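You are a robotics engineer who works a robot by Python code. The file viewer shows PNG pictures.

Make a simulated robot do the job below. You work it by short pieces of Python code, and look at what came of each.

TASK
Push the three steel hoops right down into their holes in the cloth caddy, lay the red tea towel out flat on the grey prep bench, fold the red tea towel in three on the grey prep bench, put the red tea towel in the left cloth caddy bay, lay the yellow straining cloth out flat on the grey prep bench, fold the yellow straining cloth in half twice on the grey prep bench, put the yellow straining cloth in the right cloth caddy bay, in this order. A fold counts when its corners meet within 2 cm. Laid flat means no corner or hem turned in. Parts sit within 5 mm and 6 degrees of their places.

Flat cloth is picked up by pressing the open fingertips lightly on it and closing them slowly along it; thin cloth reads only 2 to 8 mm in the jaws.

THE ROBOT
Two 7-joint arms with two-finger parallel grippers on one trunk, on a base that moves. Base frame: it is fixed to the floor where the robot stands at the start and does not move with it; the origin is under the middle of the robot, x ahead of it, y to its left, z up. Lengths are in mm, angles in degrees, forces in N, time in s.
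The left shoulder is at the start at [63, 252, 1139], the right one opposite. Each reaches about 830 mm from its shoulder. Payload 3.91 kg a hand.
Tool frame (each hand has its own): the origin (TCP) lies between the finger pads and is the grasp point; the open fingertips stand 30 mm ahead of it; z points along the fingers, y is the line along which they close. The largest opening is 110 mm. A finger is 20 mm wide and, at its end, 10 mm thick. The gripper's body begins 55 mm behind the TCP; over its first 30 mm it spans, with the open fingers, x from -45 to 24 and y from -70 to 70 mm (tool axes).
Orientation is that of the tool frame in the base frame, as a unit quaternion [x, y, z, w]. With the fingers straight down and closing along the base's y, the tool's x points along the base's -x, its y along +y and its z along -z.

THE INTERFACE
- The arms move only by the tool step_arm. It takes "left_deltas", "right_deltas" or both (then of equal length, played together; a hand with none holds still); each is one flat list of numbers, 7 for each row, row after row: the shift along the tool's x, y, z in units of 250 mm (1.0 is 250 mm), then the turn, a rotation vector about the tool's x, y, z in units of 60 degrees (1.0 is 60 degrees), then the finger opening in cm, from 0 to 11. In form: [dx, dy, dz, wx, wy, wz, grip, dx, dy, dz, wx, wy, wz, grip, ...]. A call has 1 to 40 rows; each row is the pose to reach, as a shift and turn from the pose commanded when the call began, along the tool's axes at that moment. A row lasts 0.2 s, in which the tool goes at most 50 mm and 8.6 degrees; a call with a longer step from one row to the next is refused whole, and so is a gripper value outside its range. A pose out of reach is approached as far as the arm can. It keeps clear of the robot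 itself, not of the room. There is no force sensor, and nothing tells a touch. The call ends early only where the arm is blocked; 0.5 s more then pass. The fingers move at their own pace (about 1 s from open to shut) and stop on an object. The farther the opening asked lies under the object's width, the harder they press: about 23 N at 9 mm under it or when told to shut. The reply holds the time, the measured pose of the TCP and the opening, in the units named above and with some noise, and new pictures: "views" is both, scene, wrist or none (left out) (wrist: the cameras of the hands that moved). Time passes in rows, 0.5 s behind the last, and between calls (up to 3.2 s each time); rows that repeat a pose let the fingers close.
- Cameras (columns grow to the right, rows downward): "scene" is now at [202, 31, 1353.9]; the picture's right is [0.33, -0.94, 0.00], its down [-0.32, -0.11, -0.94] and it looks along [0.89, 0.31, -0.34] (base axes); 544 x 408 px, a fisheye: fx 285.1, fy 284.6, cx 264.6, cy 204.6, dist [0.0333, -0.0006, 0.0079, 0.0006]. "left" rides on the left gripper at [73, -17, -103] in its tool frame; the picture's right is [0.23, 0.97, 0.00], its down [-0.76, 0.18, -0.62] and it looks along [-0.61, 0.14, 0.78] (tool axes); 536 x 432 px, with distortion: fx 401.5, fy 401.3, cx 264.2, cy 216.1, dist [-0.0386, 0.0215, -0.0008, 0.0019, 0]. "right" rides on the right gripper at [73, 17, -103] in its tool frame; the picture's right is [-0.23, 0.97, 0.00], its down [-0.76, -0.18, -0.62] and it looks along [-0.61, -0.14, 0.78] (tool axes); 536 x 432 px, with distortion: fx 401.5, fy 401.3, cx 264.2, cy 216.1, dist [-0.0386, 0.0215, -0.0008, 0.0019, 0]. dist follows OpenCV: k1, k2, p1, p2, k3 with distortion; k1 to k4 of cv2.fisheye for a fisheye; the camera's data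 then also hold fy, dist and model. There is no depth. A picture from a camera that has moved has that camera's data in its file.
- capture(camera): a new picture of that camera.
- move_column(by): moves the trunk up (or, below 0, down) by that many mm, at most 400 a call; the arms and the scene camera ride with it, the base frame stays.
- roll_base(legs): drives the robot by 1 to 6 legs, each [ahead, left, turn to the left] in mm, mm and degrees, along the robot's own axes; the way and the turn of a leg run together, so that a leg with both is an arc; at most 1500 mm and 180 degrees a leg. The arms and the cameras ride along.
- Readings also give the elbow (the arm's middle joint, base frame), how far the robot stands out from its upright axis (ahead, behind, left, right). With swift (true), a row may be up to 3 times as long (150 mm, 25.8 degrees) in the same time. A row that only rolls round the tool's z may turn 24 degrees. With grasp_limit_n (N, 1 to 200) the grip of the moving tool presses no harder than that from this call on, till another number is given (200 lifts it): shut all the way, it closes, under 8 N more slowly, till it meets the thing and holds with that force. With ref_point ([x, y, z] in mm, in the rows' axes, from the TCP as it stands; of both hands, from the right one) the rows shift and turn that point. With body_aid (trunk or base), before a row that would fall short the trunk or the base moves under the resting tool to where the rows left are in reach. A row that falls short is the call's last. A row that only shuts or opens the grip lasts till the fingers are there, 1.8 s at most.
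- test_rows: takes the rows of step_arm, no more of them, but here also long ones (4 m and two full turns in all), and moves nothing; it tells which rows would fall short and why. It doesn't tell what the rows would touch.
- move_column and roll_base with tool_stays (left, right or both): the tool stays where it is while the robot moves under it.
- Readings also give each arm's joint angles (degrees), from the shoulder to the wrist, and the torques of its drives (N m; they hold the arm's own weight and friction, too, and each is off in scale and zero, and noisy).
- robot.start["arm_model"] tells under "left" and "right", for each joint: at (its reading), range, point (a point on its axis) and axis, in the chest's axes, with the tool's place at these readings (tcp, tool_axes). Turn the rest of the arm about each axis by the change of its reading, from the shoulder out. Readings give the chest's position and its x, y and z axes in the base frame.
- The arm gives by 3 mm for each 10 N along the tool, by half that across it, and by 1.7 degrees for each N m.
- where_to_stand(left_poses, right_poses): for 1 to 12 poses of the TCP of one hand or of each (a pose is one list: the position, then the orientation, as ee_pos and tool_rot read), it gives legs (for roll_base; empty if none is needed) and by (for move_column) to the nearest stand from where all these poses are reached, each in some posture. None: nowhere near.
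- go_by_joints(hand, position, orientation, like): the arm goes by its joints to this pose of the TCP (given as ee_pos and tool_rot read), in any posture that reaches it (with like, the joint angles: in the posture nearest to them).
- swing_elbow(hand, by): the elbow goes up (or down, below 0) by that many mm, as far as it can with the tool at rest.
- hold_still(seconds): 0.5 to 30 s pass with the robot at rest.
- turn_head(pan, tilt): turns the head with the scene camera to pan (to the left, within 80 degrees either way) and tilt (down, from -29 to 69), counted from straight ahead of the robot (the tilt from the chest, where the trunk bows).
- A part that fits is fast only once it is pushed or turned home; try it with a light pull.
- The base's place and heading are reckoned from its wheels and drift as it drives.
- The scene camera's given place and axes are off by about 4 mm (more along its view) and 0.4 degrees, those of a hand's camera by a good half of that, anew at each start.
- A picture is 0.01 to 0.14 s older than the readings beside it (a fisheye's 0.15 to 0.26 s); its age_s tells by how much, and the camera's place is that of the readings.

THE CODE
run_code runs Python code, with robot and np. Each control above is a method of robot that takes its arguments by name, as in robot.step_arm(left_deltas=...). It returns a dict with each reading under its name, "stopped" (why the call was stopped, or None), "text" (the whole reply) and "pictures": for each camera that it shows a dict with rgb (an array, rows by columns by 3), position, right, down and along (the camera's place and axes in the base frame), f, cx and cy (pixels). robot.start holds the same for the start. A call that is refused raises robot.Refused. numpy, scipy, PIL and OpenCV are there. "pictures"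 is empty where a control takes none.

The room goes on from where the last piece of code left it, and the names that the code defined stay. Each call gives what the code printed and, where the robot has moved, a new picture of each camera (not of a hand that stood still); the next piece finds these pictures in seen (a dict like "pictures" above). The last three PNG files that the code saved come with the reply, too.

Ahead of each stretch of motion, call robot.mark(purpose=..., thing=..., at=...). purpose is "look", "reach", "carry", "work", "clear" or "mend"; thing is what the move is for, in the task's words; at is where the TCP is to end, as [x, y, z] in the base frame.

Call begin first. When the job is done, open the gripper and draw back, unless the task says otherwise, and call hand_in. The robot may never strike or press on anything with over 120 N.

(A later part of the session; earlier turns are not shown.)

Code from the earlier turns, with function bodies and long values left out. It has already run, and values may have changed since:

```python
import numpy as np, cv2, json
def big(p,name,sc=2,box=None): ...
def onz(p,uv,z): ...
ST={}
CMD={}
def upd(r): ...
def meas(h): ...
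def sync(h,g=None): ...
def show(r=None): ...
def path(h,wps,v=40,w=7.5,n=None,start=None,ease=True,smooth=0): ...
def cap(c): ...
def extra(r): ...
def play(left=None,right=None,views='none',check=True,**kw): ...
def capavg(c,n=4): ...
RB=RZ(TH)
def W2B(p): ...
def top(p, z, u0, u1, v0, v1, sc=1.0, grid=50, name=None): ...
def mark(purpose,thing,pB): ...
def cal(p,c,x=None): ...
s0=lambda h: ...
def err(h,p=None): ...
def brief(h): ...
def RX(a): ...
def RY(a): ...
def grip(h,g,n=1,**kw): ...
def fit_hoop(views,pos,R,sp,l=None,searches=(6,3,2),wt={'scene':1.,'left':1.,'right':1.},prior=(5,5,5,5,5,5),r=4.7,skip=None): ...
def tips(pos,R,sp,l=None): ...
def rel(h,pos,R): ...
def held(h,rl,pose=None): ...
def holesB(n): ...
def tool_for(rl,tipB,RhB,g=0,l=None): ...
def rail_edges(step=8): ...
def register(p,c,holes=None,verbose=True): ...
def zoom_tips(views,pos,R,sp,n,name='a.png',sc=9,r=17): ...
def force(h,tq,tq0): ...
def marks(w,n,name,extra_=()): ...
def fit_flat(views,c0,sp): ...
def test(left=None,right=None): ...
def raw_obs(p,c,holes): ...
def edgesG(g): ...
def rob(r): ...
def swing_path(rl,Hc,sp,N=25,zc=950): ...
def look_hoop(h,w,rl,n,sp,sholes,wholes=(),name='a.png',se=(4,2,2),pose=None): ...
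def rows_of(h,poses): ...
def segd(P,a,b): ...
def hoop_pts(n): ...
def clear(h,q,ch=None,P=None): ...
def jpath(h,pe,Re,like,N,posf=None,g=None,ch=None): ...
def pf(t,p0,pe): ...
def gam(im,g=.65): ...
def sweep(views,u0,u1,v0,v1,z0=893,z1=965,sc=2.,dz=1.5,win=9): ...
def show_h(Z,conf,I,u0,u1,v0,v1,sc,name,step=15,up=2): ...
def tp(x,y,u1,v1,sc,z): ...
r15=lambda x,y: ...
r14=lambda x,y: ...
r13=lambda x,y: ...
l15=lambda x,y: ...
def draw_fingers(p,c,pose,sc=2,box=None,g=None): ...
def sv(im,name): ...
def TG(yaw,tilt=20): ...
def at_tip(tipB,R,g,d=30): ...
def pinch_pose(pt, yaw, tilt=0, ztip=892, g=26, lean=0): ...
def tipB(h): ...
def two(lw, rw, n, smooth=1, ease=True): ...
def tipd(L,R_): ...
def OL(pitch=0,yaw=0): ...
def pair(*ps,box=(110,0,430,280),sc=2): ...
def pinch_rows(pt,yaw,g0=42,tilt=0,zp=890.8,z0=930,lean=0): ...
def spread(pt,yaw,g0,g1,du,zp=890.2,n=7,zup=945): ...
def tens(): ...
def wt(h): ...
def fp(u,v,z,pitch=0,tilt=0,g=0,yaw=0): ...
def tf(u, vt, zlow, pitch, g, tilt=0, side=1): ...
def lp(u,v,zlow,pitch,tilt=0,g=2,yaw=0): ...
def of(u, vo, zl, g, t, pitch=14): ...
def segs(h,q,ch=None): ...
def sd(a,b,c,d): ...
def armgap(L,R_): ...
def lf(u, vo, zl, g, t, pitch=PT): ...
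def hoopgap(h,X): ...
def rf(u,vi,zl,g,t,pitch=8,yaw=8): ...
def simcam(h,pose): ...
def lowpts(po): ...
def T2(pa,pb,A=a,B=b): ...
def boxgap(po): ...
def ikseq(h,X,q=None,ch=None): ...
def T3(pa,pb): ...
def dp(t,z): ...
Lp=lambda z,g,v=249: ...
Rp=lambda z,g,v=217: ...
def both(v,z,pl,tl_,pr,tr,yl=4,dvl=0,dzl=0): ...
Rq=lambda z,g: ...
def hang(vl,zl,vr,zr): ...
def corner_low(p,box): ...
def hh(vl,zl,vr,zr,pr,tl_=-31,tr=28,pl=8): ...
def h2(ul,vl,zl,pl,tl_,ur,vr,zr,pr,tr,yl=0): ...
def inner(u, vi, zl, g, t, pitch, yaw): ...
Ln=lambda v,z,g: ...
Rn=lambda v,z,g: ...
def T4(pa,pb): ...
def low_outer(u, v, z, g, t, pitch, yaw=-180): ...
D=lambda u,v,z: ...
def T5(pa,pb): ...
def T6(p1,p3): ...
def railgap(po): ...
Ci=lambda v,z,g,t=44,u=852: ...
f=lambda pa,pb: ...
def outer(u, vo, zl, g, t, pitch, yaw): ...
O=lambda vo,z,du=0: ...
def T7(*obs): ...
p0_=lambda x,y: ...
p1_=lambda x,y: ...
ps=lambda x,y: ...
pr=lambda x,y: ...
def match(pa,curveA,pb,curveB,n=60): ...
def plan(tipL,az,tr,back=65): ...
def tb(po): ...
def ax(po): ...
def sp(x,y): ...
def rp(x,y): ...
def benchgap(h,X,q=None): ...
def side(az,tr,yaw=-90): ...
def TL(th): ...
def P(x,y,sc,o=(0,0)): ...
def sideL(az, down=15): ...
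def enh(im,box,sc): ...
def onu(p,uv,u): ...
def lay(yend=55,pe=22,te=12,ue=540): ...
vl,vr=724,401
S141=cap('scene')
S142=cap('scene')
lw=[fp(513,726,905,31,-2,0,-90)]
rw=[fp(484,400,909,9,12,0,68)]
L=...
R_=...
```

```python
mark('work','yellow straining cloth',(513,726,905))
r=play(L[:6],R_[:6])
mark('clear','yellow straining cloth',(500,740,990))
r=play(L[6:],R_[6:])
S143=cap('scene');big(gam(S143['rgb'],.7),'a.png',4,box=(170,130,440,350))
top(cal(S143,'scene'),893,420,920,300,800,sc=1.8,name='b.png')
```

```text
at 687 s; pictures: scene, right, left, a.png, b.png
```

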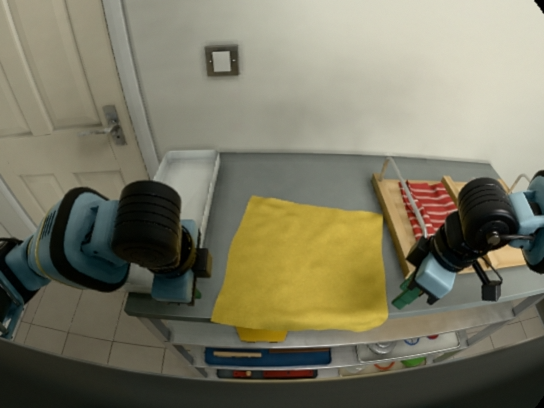

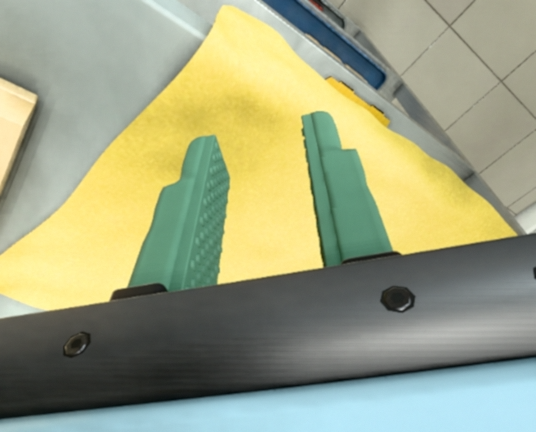

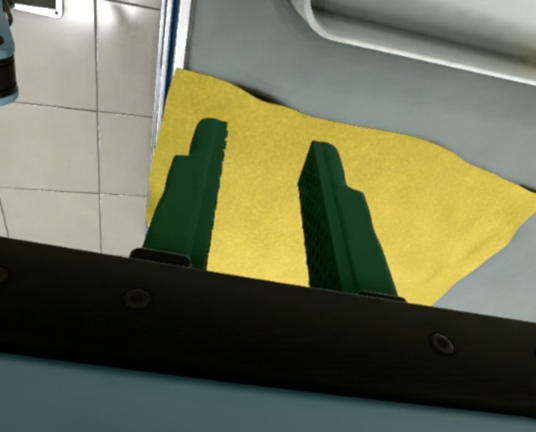

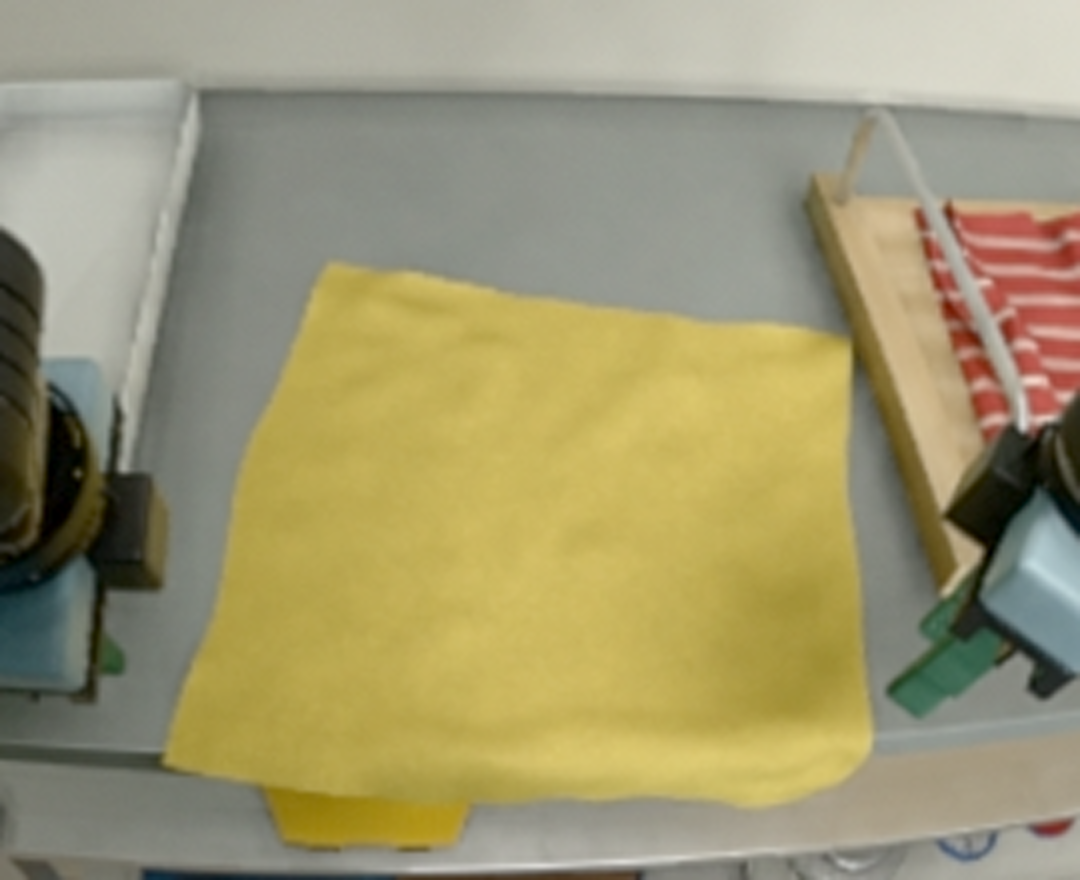

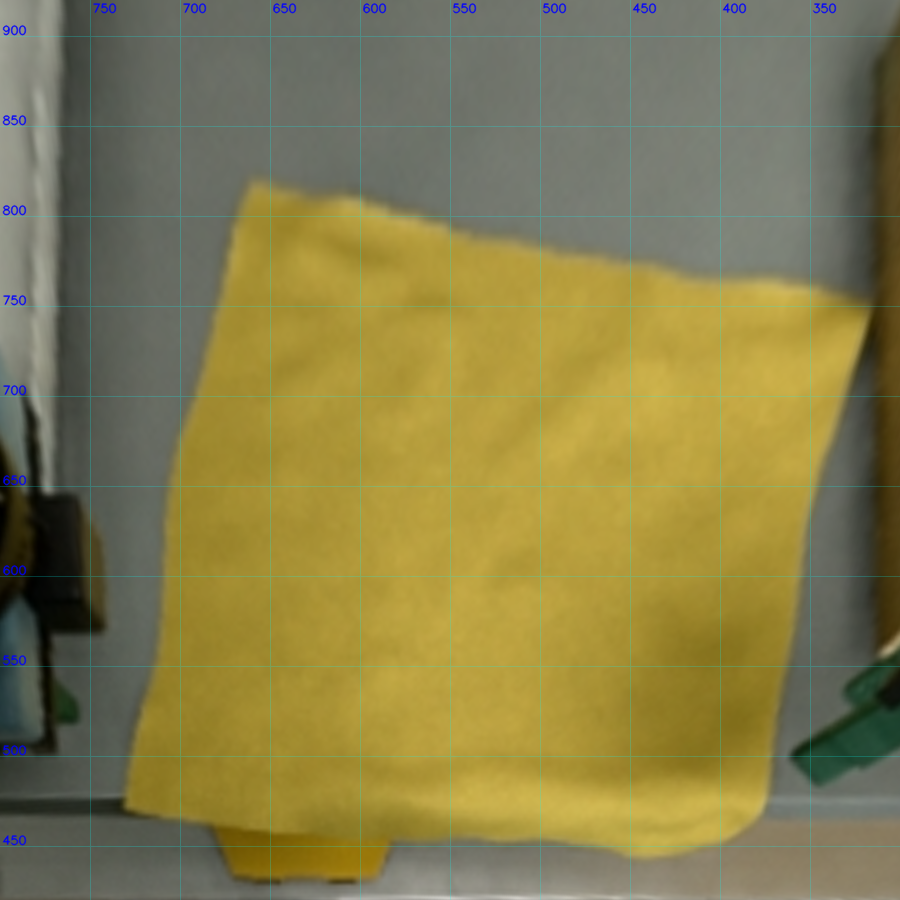

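```python
def pp(pt,yaw,zlow,g,lean=14,tilt=0): return pinch_pose(pt,yaw,tilt,zlow+10*abs(np.sin(np.radians(lean))),g,lean)
P0=np.array([760.5,492.5]);P1=np.array([836,552.])
rw=[pp(P0,-11.5,1035,100)]
lw=[pp((520,690),-15,1110,40,lean=4)]
L,R_=two(lw,rw,[10])
print(test(L,R_),min(hoopgap('right',R_)),min(boxgap(x) for x in R_),min(armgap(L,R_)))
mark('mend','yellow straining cloth',(760,492,893))
r=play(L,R_)
r=upd(robot.move_column(by=-100));print(extra(r))
sync('left');sync('right');CMD['right'][2]=100;CMD['left'][2]=40
print(tipB('left').round(),tipB('right').round());show()
```

```text
every row is in reach 67 72 (142, 0)
[]
[ 517.  693. 1013.] [760. 488. 942.]
left [ 304.   808.6 1042.7] z [0.074, 0.007, -0.997] y [-0.018, 1.0, 0.005] gap 39.9 err [0. 0. 0.] rerr 0.0
   q [108.7, 22.3, -64.4, 126.3, 93.3, -112.5, 87.1] tq [20.86, 0.24, 5.39, 0.07, -0.17, 0.16, -0.02] elb [252.6, 1085.3, 1114.8]
right [588.2 678.2 971.2] z [0.248, 0.018, -0.969] y [-0.082, 0.997, -0.002] gap 99.8 err [0. 0. 0.] rerr 0.0
   q [117.2, 27.7, -89.0, 89.2, -103.0, 87.2, -106.9] tq [21.18, -0.28, 7.9, -0.35, -0.32, -0.13, 0.01] elb [444.2, 380.3, 1145.9]
t 692.1 stopped None base [-15.8, 645.4, 16.2] chest [27.0, 656.6, 1149.9] trunk [-403.0, 111.0] out [622.0, 289.0, 423.0, 446.0]
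at 692 s; pictures: scene, right, left
```

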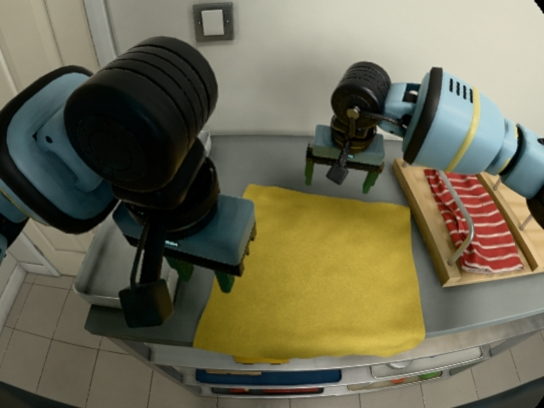

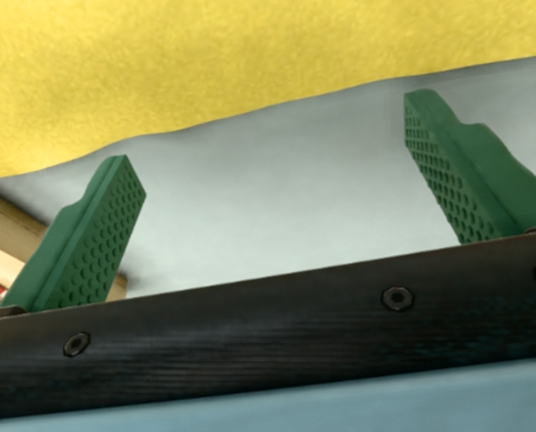

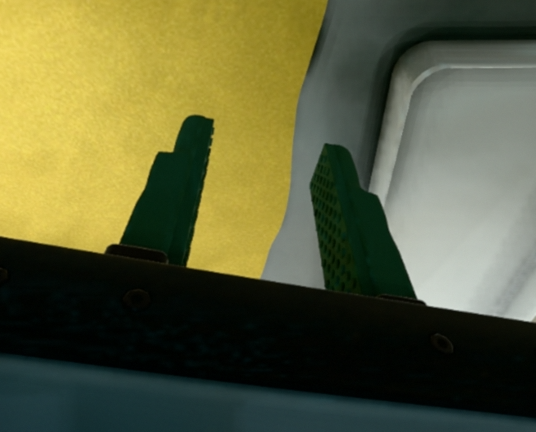

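```python
rr=cal(seen['right'],'right')
print([W2B(onz(rr,q,893)).round().tolist() for q in[(0,178),(130,138),(300,100),(535,57)]])
X=[pp(P0,-11.5,z,100) for z in(922,905,895,890.7,890.7)]
X+=path('right',[pp(P1,0,890.7,100)],start=X[-1],v=14,w=2)
print(test(None,X),len(X))
mark('mend','yellow straining cloth',(836,552,893))
r=play(None,X)
print(W2B(meas('right')[0]+meas('right')[1].apply([0,0,30])))
S144=cap('scene');top(cal(S144,'scene'),893,420,920,300,800,sc=1.8,name='b.png')
```

```text
[[755.0, 329.0, 893.0], [765.0, 412.0, 893.0], [783.0, 498.0, 893.0], [808.0, 602.0, 893.0]]
every row is in reach 13
[834.91 552.8  892.37]
at 696 s; pictures: scene, right, b.png
```

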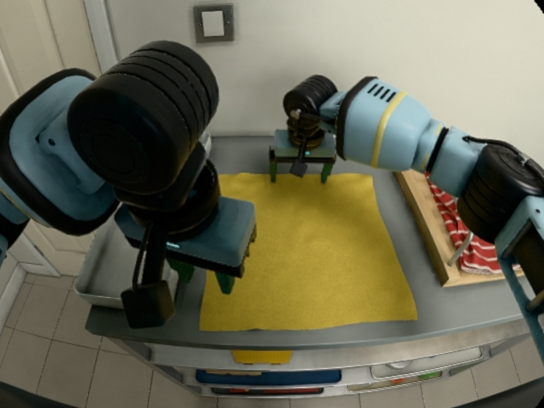

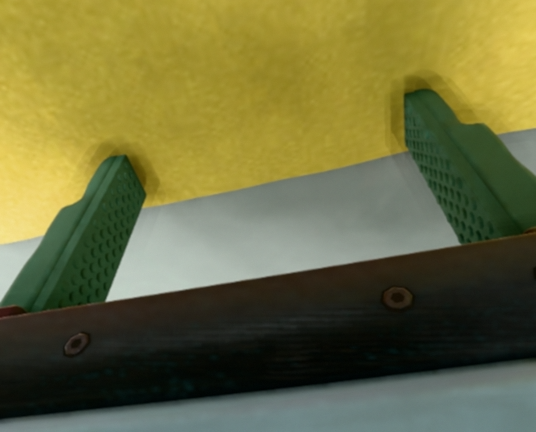

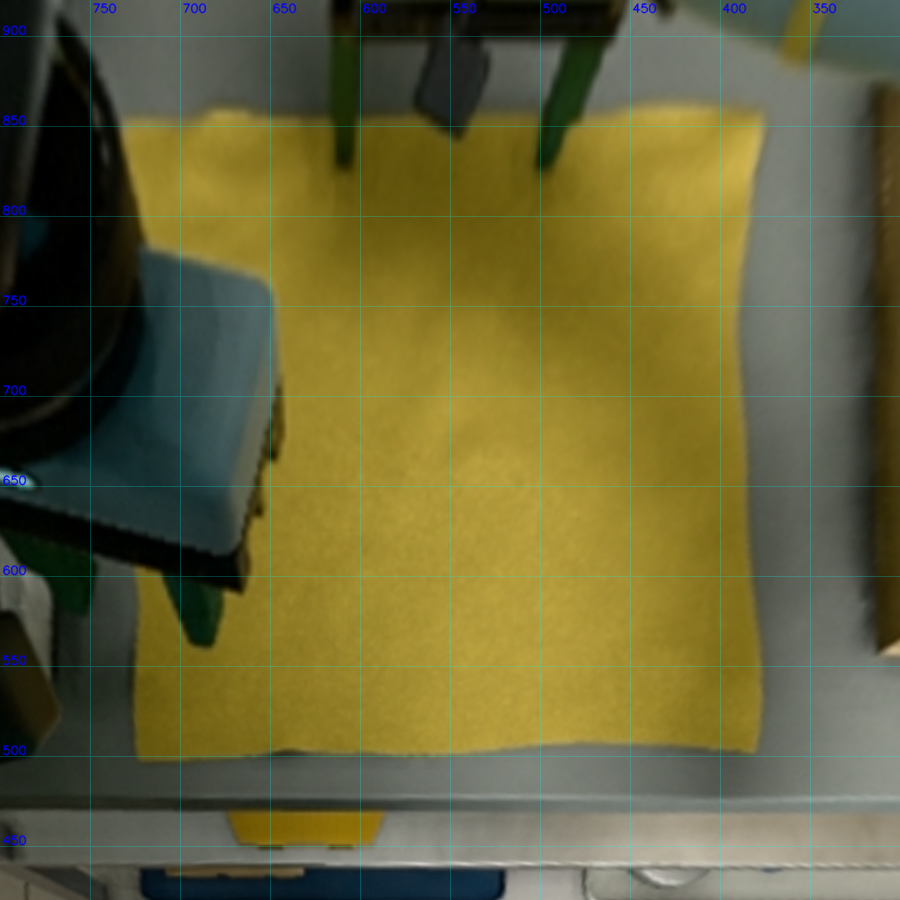

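```python
Sa=capavg('scene',4);La=capavg('left',2)
def outline(p,z,u0,u1,v0,v1,sc=2):
    im=top(p,z,u0,u1,v0,v1,sc=sc,grid=0).astype(float)
    y=(im[...,0]+im[...,1])/2;k=(y-im[...,2])/np.maximum(y,20)
    return im,k
def edges_v(p,z,us,v0=330,v1=760,th=.3):
    im,k=outline(p,z,440,920,v0,v1);o=[]
    for u in us:
        row=k[int((920-u)*2)-2:int((920-u)*2)+2].mean(0);i=np.where(row>th)[0]
        o.append((u,v1-i[0]/2,v1-(i[-1]+1)/2) if len(i) else (u,None,None))
    return o
print(edges_v(cal(Sa,'scene'),893,range(510,851,30),v0=350))
print(edges_v(cal(La,'left'),893,range(510,851,30),v0=350))
top(cal(La,'left'),893,460,920,560,800,sc=2,name='a.png')
top(cal(Sa,'scene'),893,460,920,340,780,sc=2,name='b.png')
```

```text
[(510, np.float64(727.0), np.float64(377.5)), (540, np.float64(728.5), np.float64(375.5)), (570, np.float64(725.5), np.float64(377.0)), (600, np.float64(760.0), np.float64(380.5)), (630, np.float64(664.5), np.float64(382.5)), (660, np.float64(657.5), np.float64(383.5)), (690, np.float64(649.5), np.float64(385.5)), (720, np.float64(646.5), np.float64(388.0)), (750, np.float64(745.0), np.float64(388.5)), (780, np.float64(740.5), np.float64(385.0)), (810, np.float64(736.5), np.float64(381.5)), (840, np.float64(738.0), np.float64(376.0))]
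[(510, np.float64(725.5), np.float64(528.5)), (540, np.float64(726.0), np.float64(514.0)), (570, np.float64(723.5), np.float64(499.0)), (600, np.float64(751.0), np.float64(484.5)), (630, np.float64(755.0), np.float64(469.5)), (660, np.float64(753.5), np.float64(454.5)), (690, np.float64(760.0), np.float64(443.5)), (720, np.float64(760.0), np.float64(554.0)), (750, np.float64(760.0), np.float64(662.5)), (780, np.float64(758.0), np.float64(744.0)), (810, None, None), (840, None, None)]
at 696 s; pictures: a.png, b.png
```

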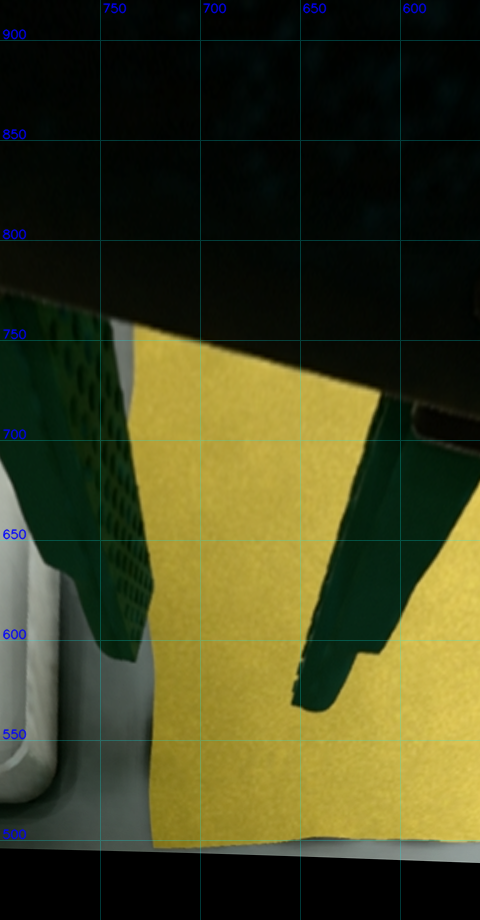

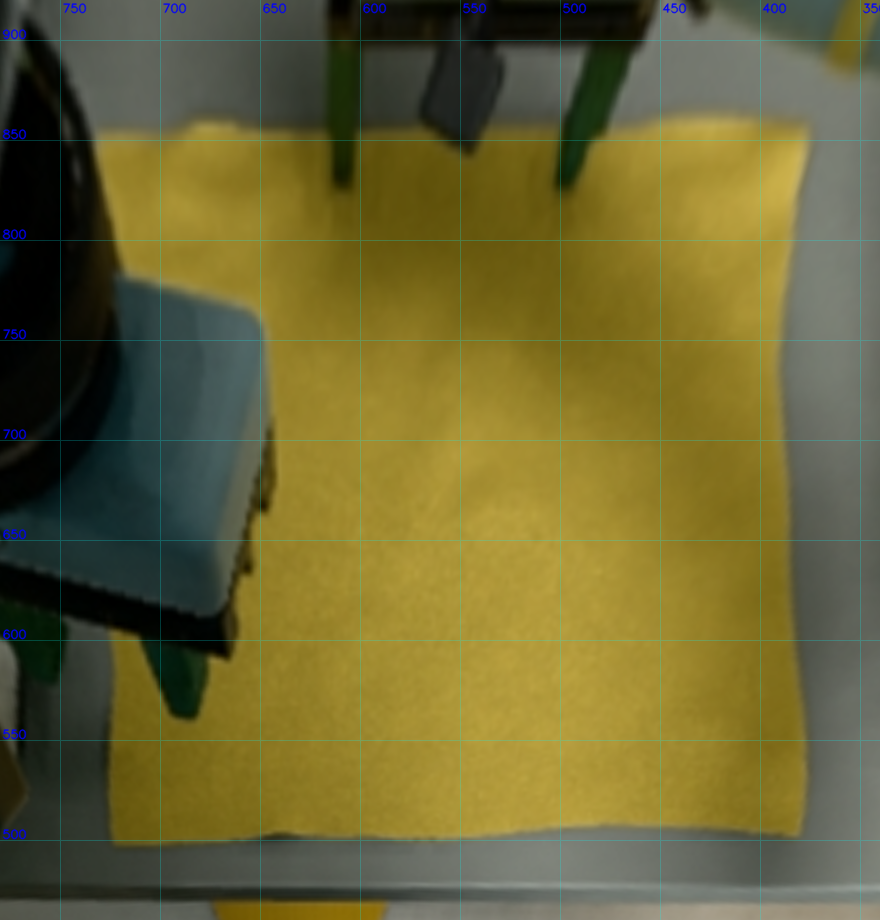

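```python
PN=np.array([513,551.5]);PF=np.array([843,553.5])
R_=[pp(P1,0,z,100) for z in(897,915)]+path('right',[pp(PF,0,955,42,lean=8)],start=pp(P1,0,915,100),n=6)
L=path('left',[pp(PN,0,955,42,lean=5)],n=8)
print(test(L,R_),min(armgap(L,R_)))
mark('reach','yellow straining cloth',(513,551,955))
r=play(L,R_)
r=upd(robot.hold_still(seconds=1.0))
S145=cap('scene');L145=cap('left');R145=cap('right')
top(cal(S145,'scene'),893,460,920,340,780,sc=2,name='b.png')
a=top(cal(L145,'left'),893,470,640,440,670,sc=2.5);b=top(cal(R145,'right'),893,730,900,440,670,sc=2.5);sv(np.vstack([b,a]),'a.png')
show()
```

```text
every row is in reach (45, 0)
left [339.2 672.2 986.3] z [0.083, 0.024, -0.996] y [-0.278, 0.961, -0.0] gap 41.8 err [0.6  1.38 0.54] rerr 0.1
   q [117.2, 1.4, -84.3, 108.7, 87.7, -96.6, 107.0] tq [22.61, 0.48, 6.73, 0.33, -0.11, 0.07, 0.0] elb [301.2, 974.7, 1146.5]
right [652.  760.6 983.9] z [0.137, 0.041, -0.99] y [-0.272, 0.962, 0.002] gap 42.0 err [-1.76 -2.67 -2.2 ] rerr 0.3
   q [118.4, 4.8, -86.4, 45.5, -96.6, 87.8, -139.1] tq [24.45, 0.59, 5.27, 0.17, -0.03, -0.09, 0.03] elb [436.2, 513.9, 1152.5]
t 699.0 stopped None base [-15.7, 645.4, 16.2] chest [27.3, 656.7, 1148.4] trunk [-403.0, 111.0] out [712.0, 290.0, 310.0, 320.0]
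at 699 s; pictures: scene, right, left, b.png, a.png
```

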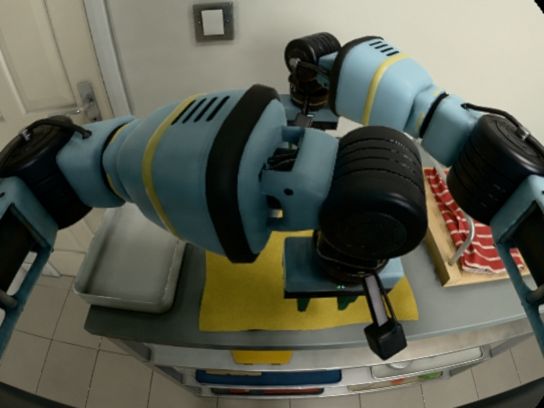

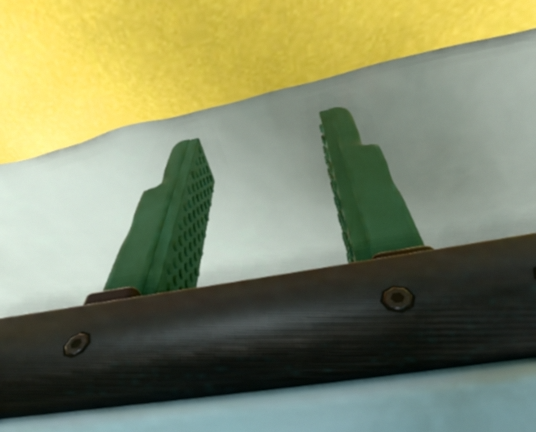

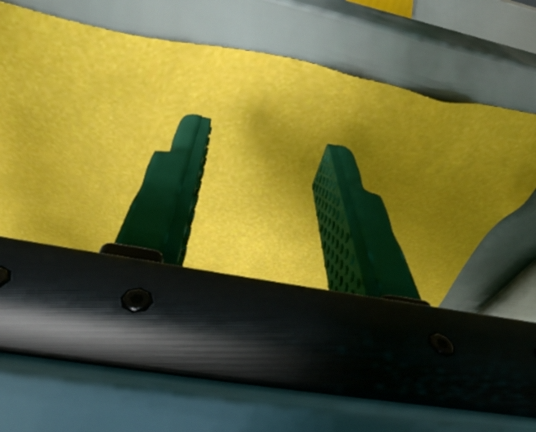

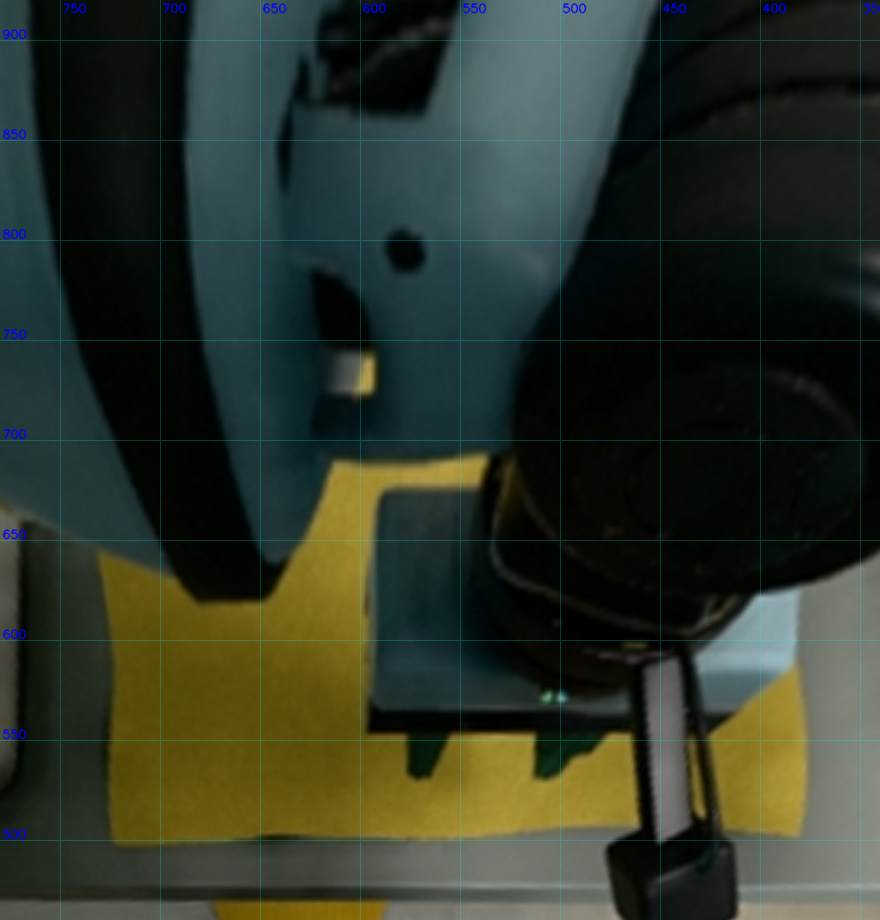

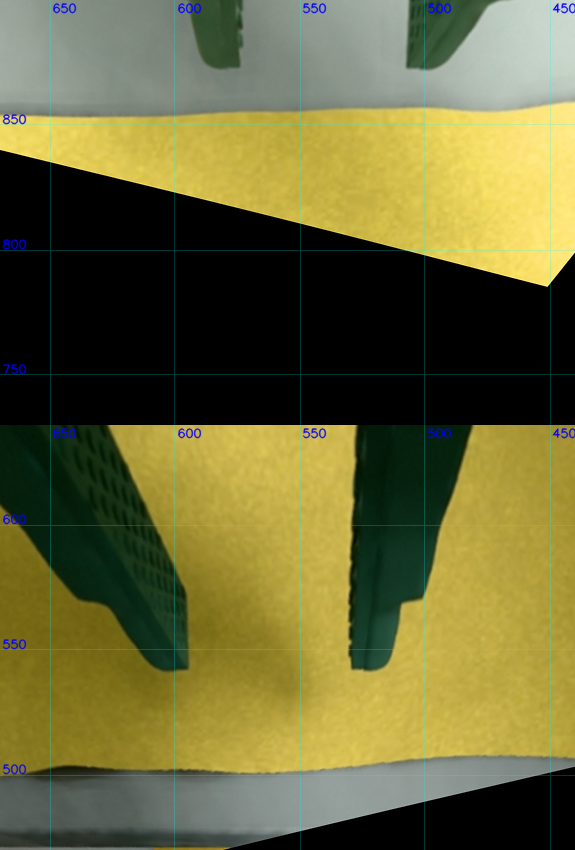

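```python
def fold1(vt=432,vc=622,zt=1085,du=0,tn=-30,tf=-28,dvf=-10):
    un,uf=514+du,843+du
    lw=[fp(un,545,960,5,-4,0,0),fp(un,vt,zt,3,-22,0,0),fp(un,vt+30,zt-35,3,-25,0,0),fp(un,vc-45,935,3,tn,0,0),fp(un,vc,900,3,tn,0,0)]
    rw=[fp(uf,546,960,12,-4,0,0),fp(uf,vt+dvf,zt,22,-16,0,0),fp(uf,vt+30+dvf,zt-35,24,-20,0,0),fp(uf,vc-45+dvf,935,26,tf,0,0),fp(uf,vc+dvf,902,26,tf,0,0)]
    return lw,rw,[3,6,2,6,3]
L,R_=two(*fold1())
print(test(L,R_));print(armgap(L,R_));print(min(hoopgap('right',R_)))
```

```text
every row is in reach
[(46, 0), (49, 0), (53, 0), (56, 0), (58, 0), (51, 0), (46, 0), (40, 0), (33, 0), (30, 0), (34, 0), (41, 0), (47, 0), (53, 0), (56, 0), (58, 0), (59, 0), (58, 0), (57, 0), (55, 0), (53, 0), (51, 0)]
93
at 699 s; pictures: scene
```

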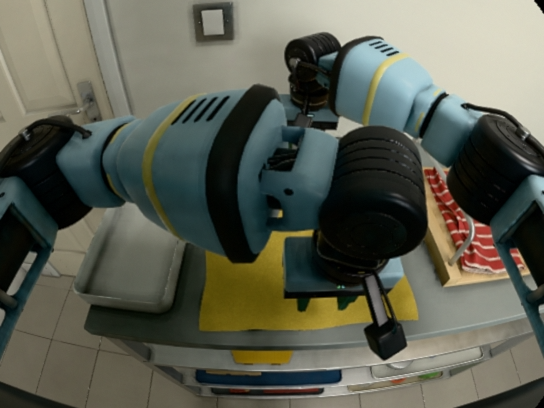

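```python
PN=np.array([514.5,551.0]);PF=np.array([843,554.5])
L=[pp(PN,0,z,40,lean=3) for z in(940,920,905,897)]
R_=[pp(PF,0,z,40,lean=8) for z in(940,920,905,898)]
mark('reach','yellow straining cloth',(514,551,891))
r=play(L,R_)
def tipm(h):
    p,R=meas(h);return W2B(p+R.apply([0,0,30]))
def ydir(h): return (RB.inv()*meas(h)[1]).apply([0,1,0])
for h in('left','right'): print(h,tipm(h).round(1),tipB(h).round(1),ydir(h).round(3))
```

```text
left [512.6 550.5 898.2] [514.5 551.  897.5] [-0.  1. -0.]
right [843.3 553.8 896.9] [843.  554.5 899.4] [0. 1. 0.]
at 701 s; pictures: scene, right, left
```

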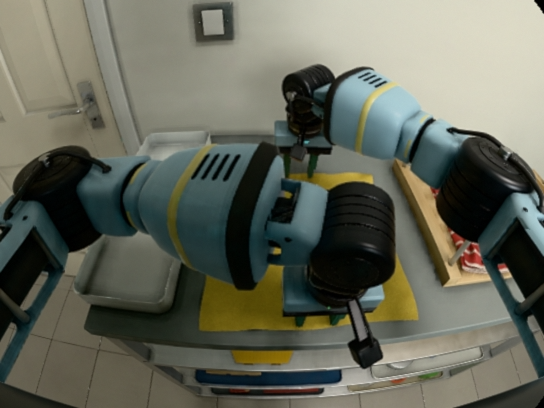

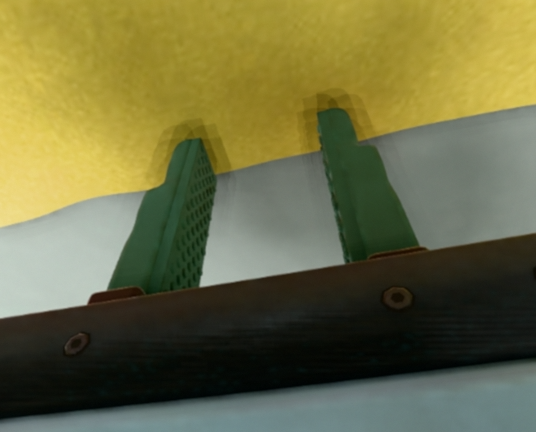

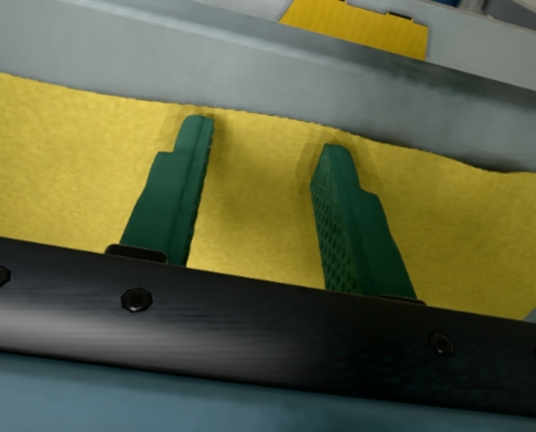

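```python
PN=np.array([516,551.3])
gs=[40,40,40,35,30,25,20,15,10,5,0,0]
zl=[893.5]+[890.2]*11;zr=[894.5]+[891.2]*11
L=[pp(PN,0,z,g,lean=3) for z,g in zip(zl,gs)];R_=[pp(PF,0,z,g,lean=8) for z,g in zip(zr,gs)]
mark('work','yellow straining cloth',(516,551,891))
r=play(L,R_)
print(ST['left_finger_gap'],ST['right_finger_gap'],tipm('left').round(1),tipm('right').round(1))
pair(cap('left'),cap('right'))
```

```text
2.0 2.3 [515.5 551.8 892.1] [843.5 553.9 892.3]
at 710 s; pictures: scene, right, left, a.png
```

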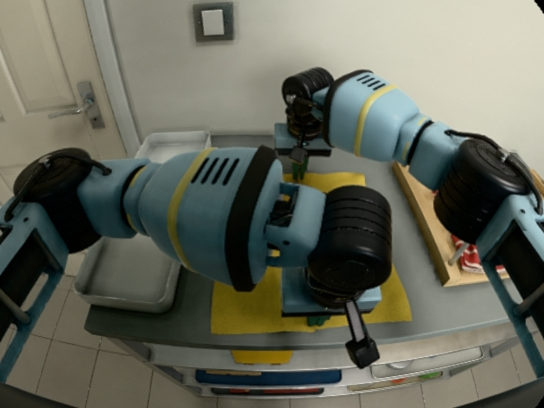

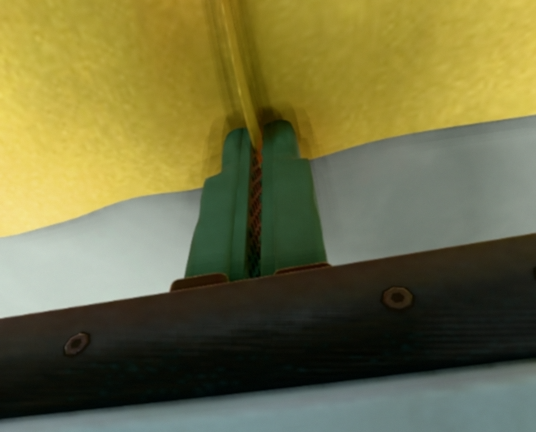

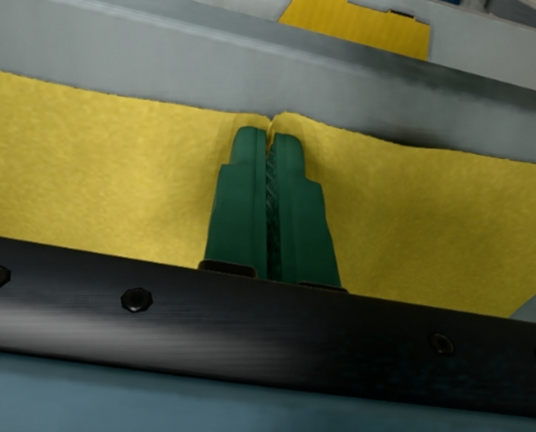

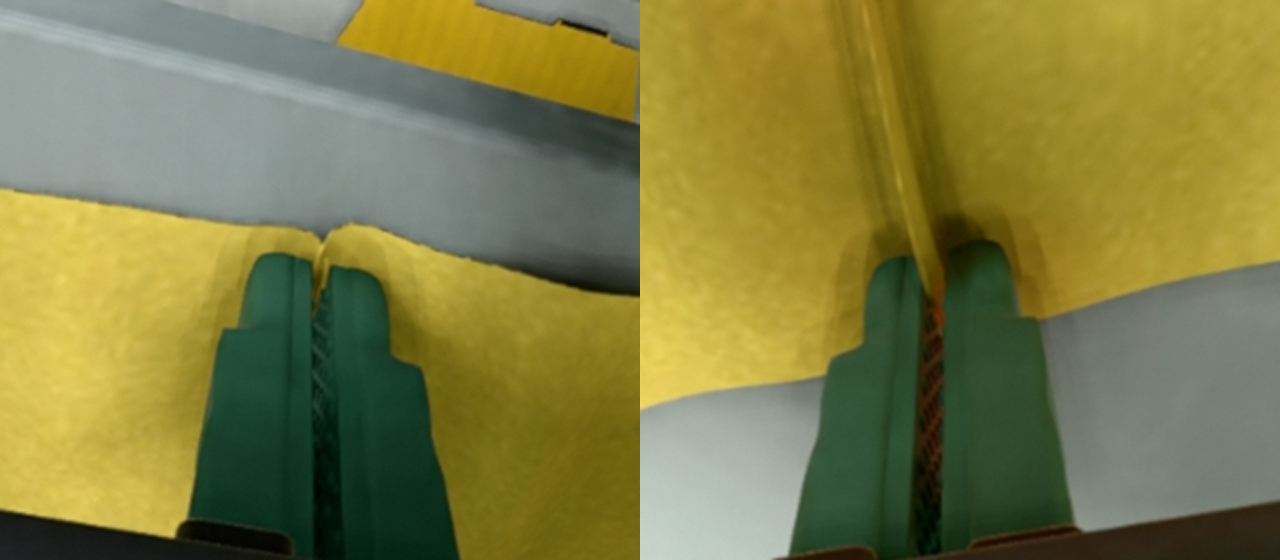

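```python
S146=capavg('scene',3)
a=top(cal(S145,'scene'),893,480,600,340,780,sc=2.4);b=top(cal(S146,'scene'),893,480,600,340,780,sc=2.4)
c_=top(cal(S146,'scene'),893,760,880,340,780,sc=2.4)
sv(np.vstack([c_,a,b]),'a.png')
print(edges_v(cal(S145,'scene'),893,[510,530,550],v0=350));print(edges_v(cal(S146,'scene'),893,[510,530,550],v0=350))
```

```text
[(510, np.float64(727.5), np.float64(378.0)), (530, np.float64(728.5), np.float64(375.5)), (550, np.float64(760.0), np.float64(376.0))]
[(510, np.float64(709.0), np.float64(390.0)), (530, np.float64(710.5), np.float64(388.5)), (550, np.float64(760.0), np.float64(389.0))]
at 710 s; pictures: a.png
```

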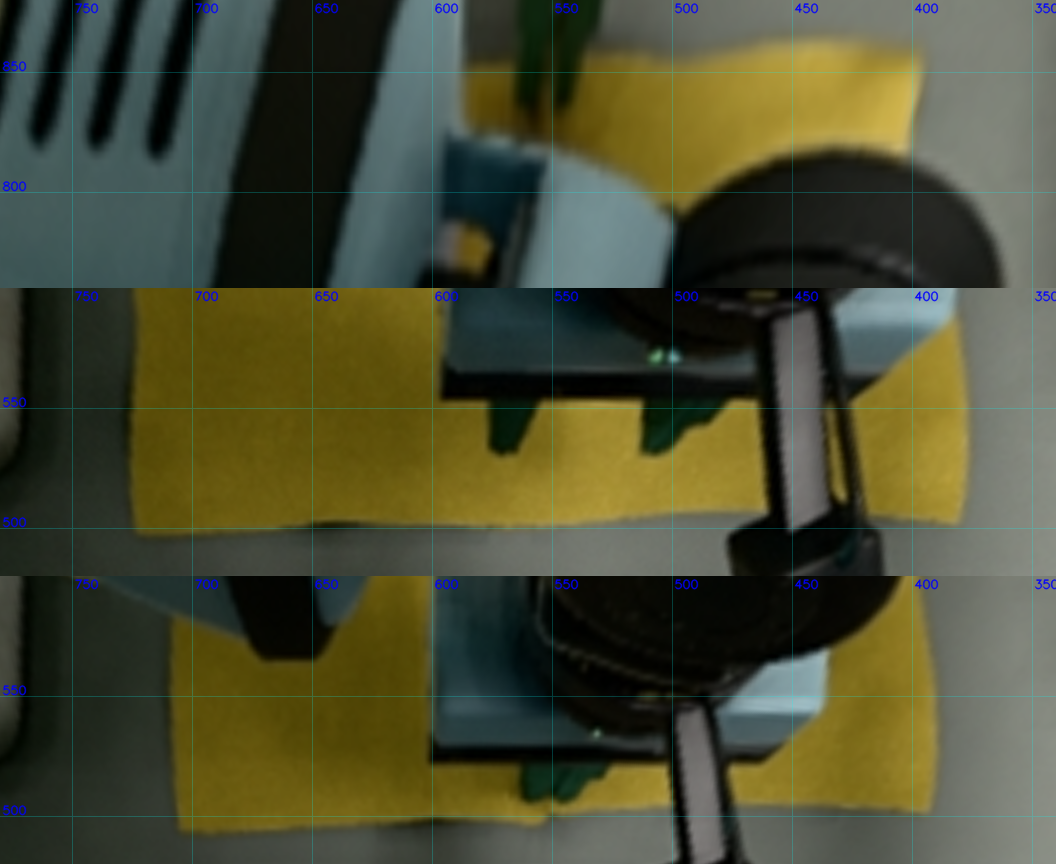

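```python
un,uf=514,843
lw=[fp(un,549,960,3,-3,0,0),fp(un,432,1085,3,-20,0,0)]
rw=[fp(uf-1,550,962,11,-3,0,0),fp(uf,424,1087,20,-15,0,0)]
L,R_=two(lw,rw,[4,8])
mark('work','yellow straining cloth',(514,432,1085))
r=play(L,R_)
print(ST['left_finger_gap'],ST['right_finger_gap'],tipm('left').round(1),tipm('right').round(1))
```

```text
2.0 2.3 [ 515.9  433.6 1086. ] [ 840.5  424.  1083.8]
at 714 s; pictures: scene, right, left
```

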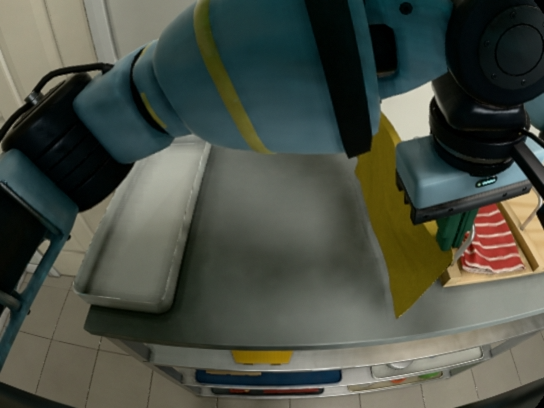

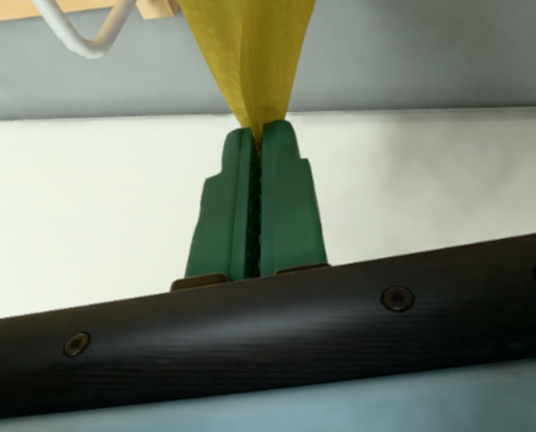

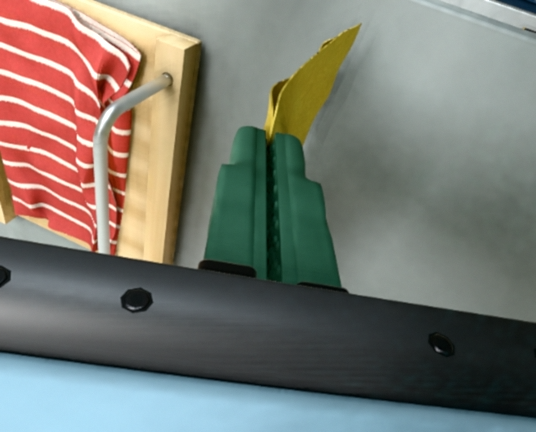

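```python
S147=cap('scene');L147=cap('left');R147=cap('right')
big(gam(S147['rgb'],.7),'a.png',3,box=(240,100,544,380));big(gam(R147['rgb'],.7),'b.png',1.3);big(gam(L147['rgb'],.7),'c.png',1.3)
```

```text
at 715 s; pictures: a.png, b.png, c.png
```

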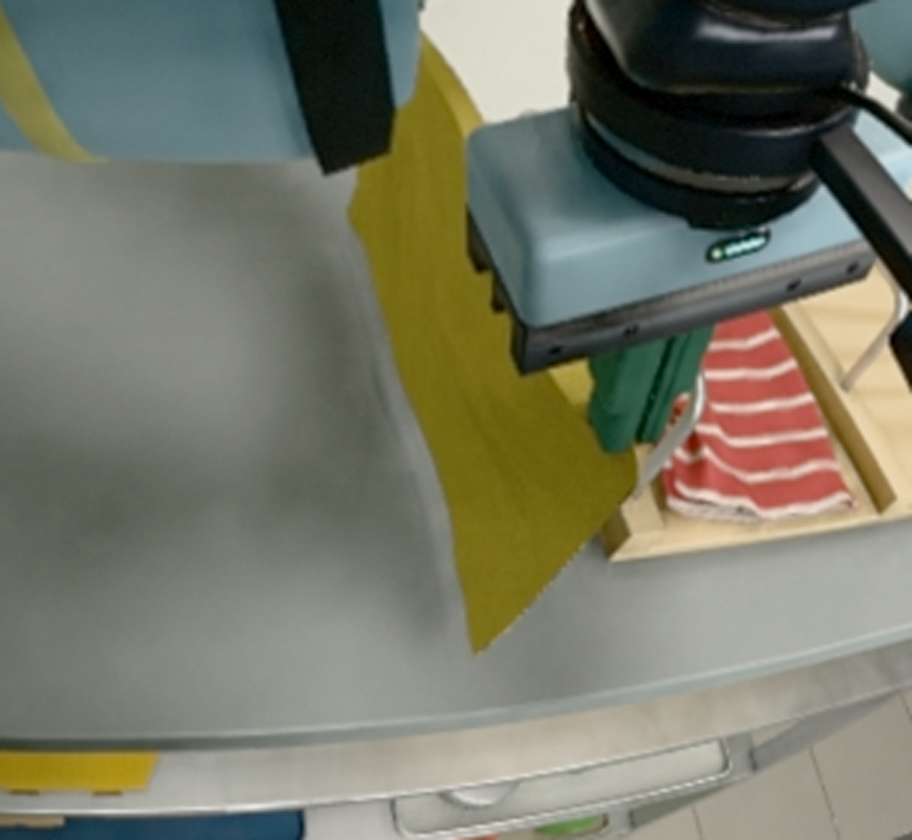

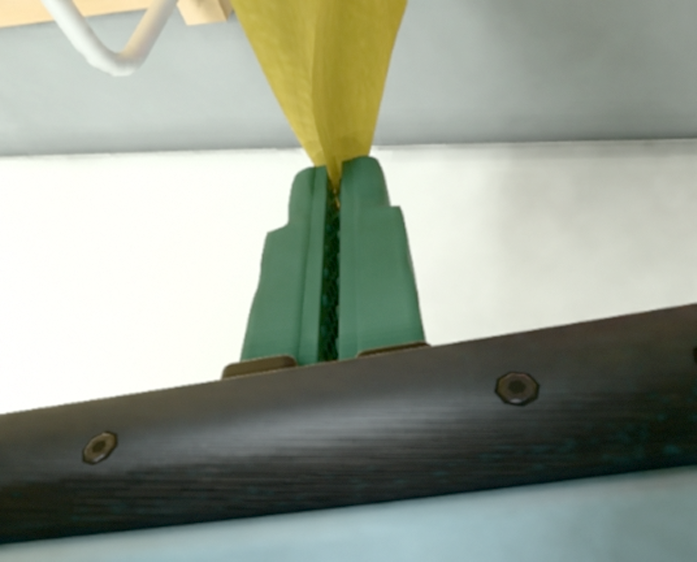

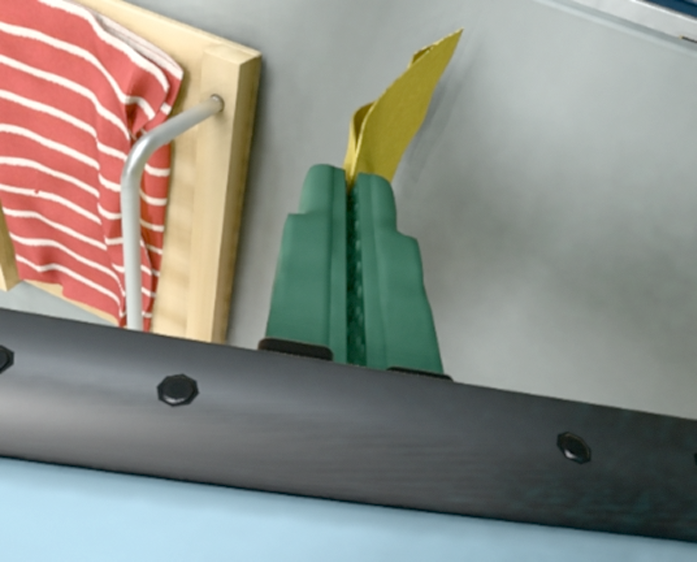

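```python
s=cal(S147,'scene');l=cal(L147,'left');so=(240,100)
print(T7((s,P(476,655,3,so)),(l,P(462,29,1.3))))
print(match(l,[P(*q,1.3) for q in[(462,29),(440,45),(415,62),(390,88),(365,115)]],s,[P(*q,3,so) for q in[(476,655),(520,618),(580,555),(635,485),(638,450)]]))
for q in[(476,655),(455,560),(440,480),(400,380),(378,300),(350,212),(356,175)]:
    print(q,[W2B(onz(s,P(*q,3,so),z)).round().tolist() for z in(915,930)])
```

```text
([495.0, 436.0, 932.0], [[-0.2, -0.4], [0.1, -1.2]])
[([493.0, 437.0, 946.0], 0.1), ([492.0, 435.0, 990.0], 0.2), ([495.0, 431.0, 1012.0], 0.2), ([496.0, 430.0, 1045.0], 0.4), ([497.0, 430.0, 1070.0], 0.1)]
(476, 655) [[500.0, 427.0, 915.0], [495.0, 434.0, 930.0]]
(455, 560) [[555.0, 425.0, 915.0], [548.0, 433.0, 930.0]]
(440, 480) [[606.0, 421.0, 915.0], [597.0, 429.0, 930.0]]
(400, 380) [[680.0, 427.0, 915.0], [667.0, 435.0, 930.0]]
(378, 300) [[749.0, 424.0, 915.0], [734.0, 432.0, 930.0]]
(350, 212) [[841.0, 422.0, 915.0], [823.0, 430.0, 930.0]]
(356, 175) [[888.0, 406.0, 915.0], [868.0, 414.0, 930.0]]
at 715 s; pictures: none, as the robot has not moved
```

```python
un,uf=514,845
lw=[fp(un,436,1062,3,-24,0,0),fp(un,482,1036,3,-28,0,0),fp(un,585,940,3,-32,0,0),fp(un,622,902,3,-34,0,0)]
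rw=[fp(uf,428,1064,22,-19,0,0),fp(uf,474,1038,24,-23,0,0),fp(uf,576,944,27,-28,0,0),fp(uf,612,906,28,-30,0,0)]
L,R_=two(lw,rw,[1,2,6,3])
print(test(L,R_),min(armgap(L,R_)))
mark('work','yellow straining cloth',(514,622,902))
r=play(L,R_)
print(ST['left_finger_gap'],ST['right_finger_gap'],tipm('left').round(1),tipm('right').round(1))
S148=cap('scene');top(cal(S148,'scene'),894,460,920,380,720,sc=2,name='b.png')
```

```text
every row is in reach (25, 0)
2.0 2.3 [515.3 621.9 902.8] [843.9 609.5 903.9]
at 718 s; pictures: scene, right, left, b.png
```

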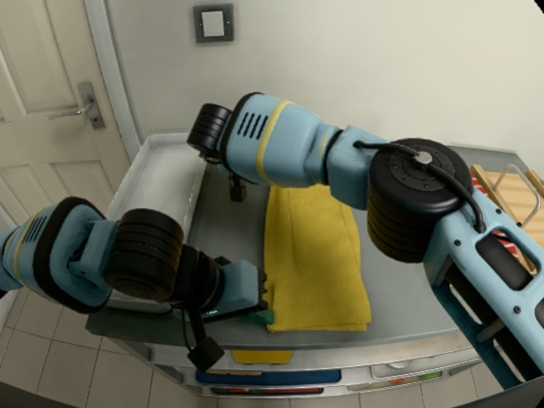

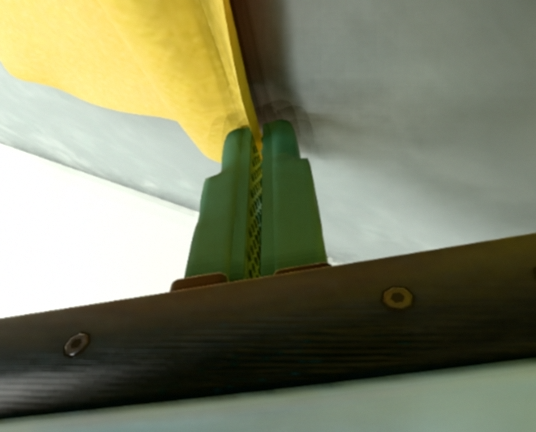

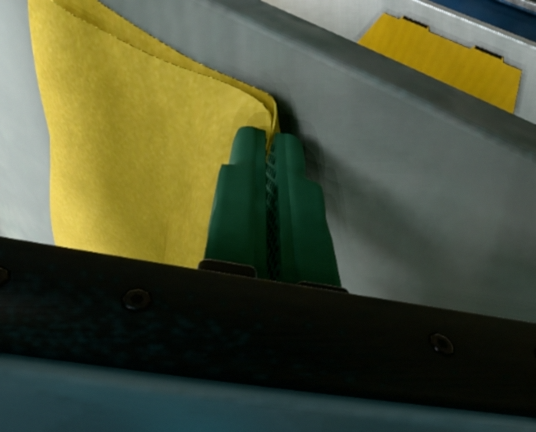

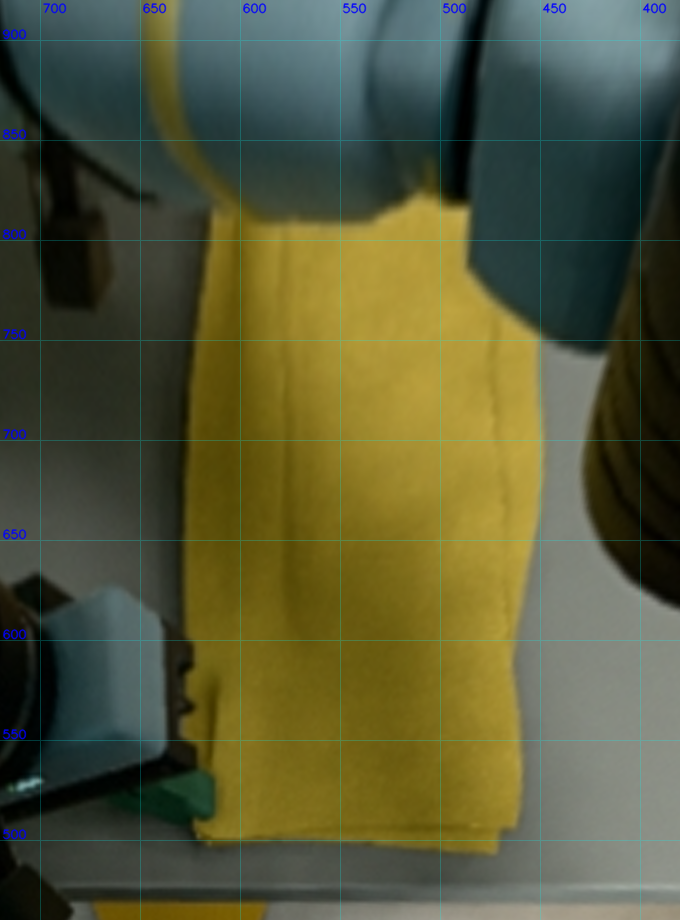

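```python
l1=[fp(514,623,904,3,-34,10,0),fp(514,626,907,3,-34,14,0),fp(514,638,918,3,-34,14,0),fp(516,652,940,3,-30,14,0)]
r1=[fp(845,613,908,28,-30,10,0),fp(843,615,911,28,-30,14,0),fp(836,625,922,28,-28,14,0),fp(826,630,945,26,-22,14,0)]
L=l1+path('left',[fp(580,700,985,3,-22,30,-40),fp(668,680,975,0,-16,40,-90)],start=l1[-1],n=14,smooth=1)
R_=r1+path('right',[fp(750,520,985,14,-4,30,-40),fp(672,425,975,0,6,40,-90)],start=r1[-1],n=14,smooth=1)
print(test(L,R_),armgap(L,R_),min(hoopgap('right',R_)),min(boxgap(x) for x in R_))
```

```text
every row is in reach [(49, 0), (50, 0), (55, 0), (67, 0), (75, 0), (85, 0), (77, 0), (74, 0), (76, 0), (83, 0), (88, 0), (90, 0), (93, 0), (99, 0), (108, 0), (119, 0), (130, 0), (139, 0)] 60 74
at 718 s; pictures: scene
```

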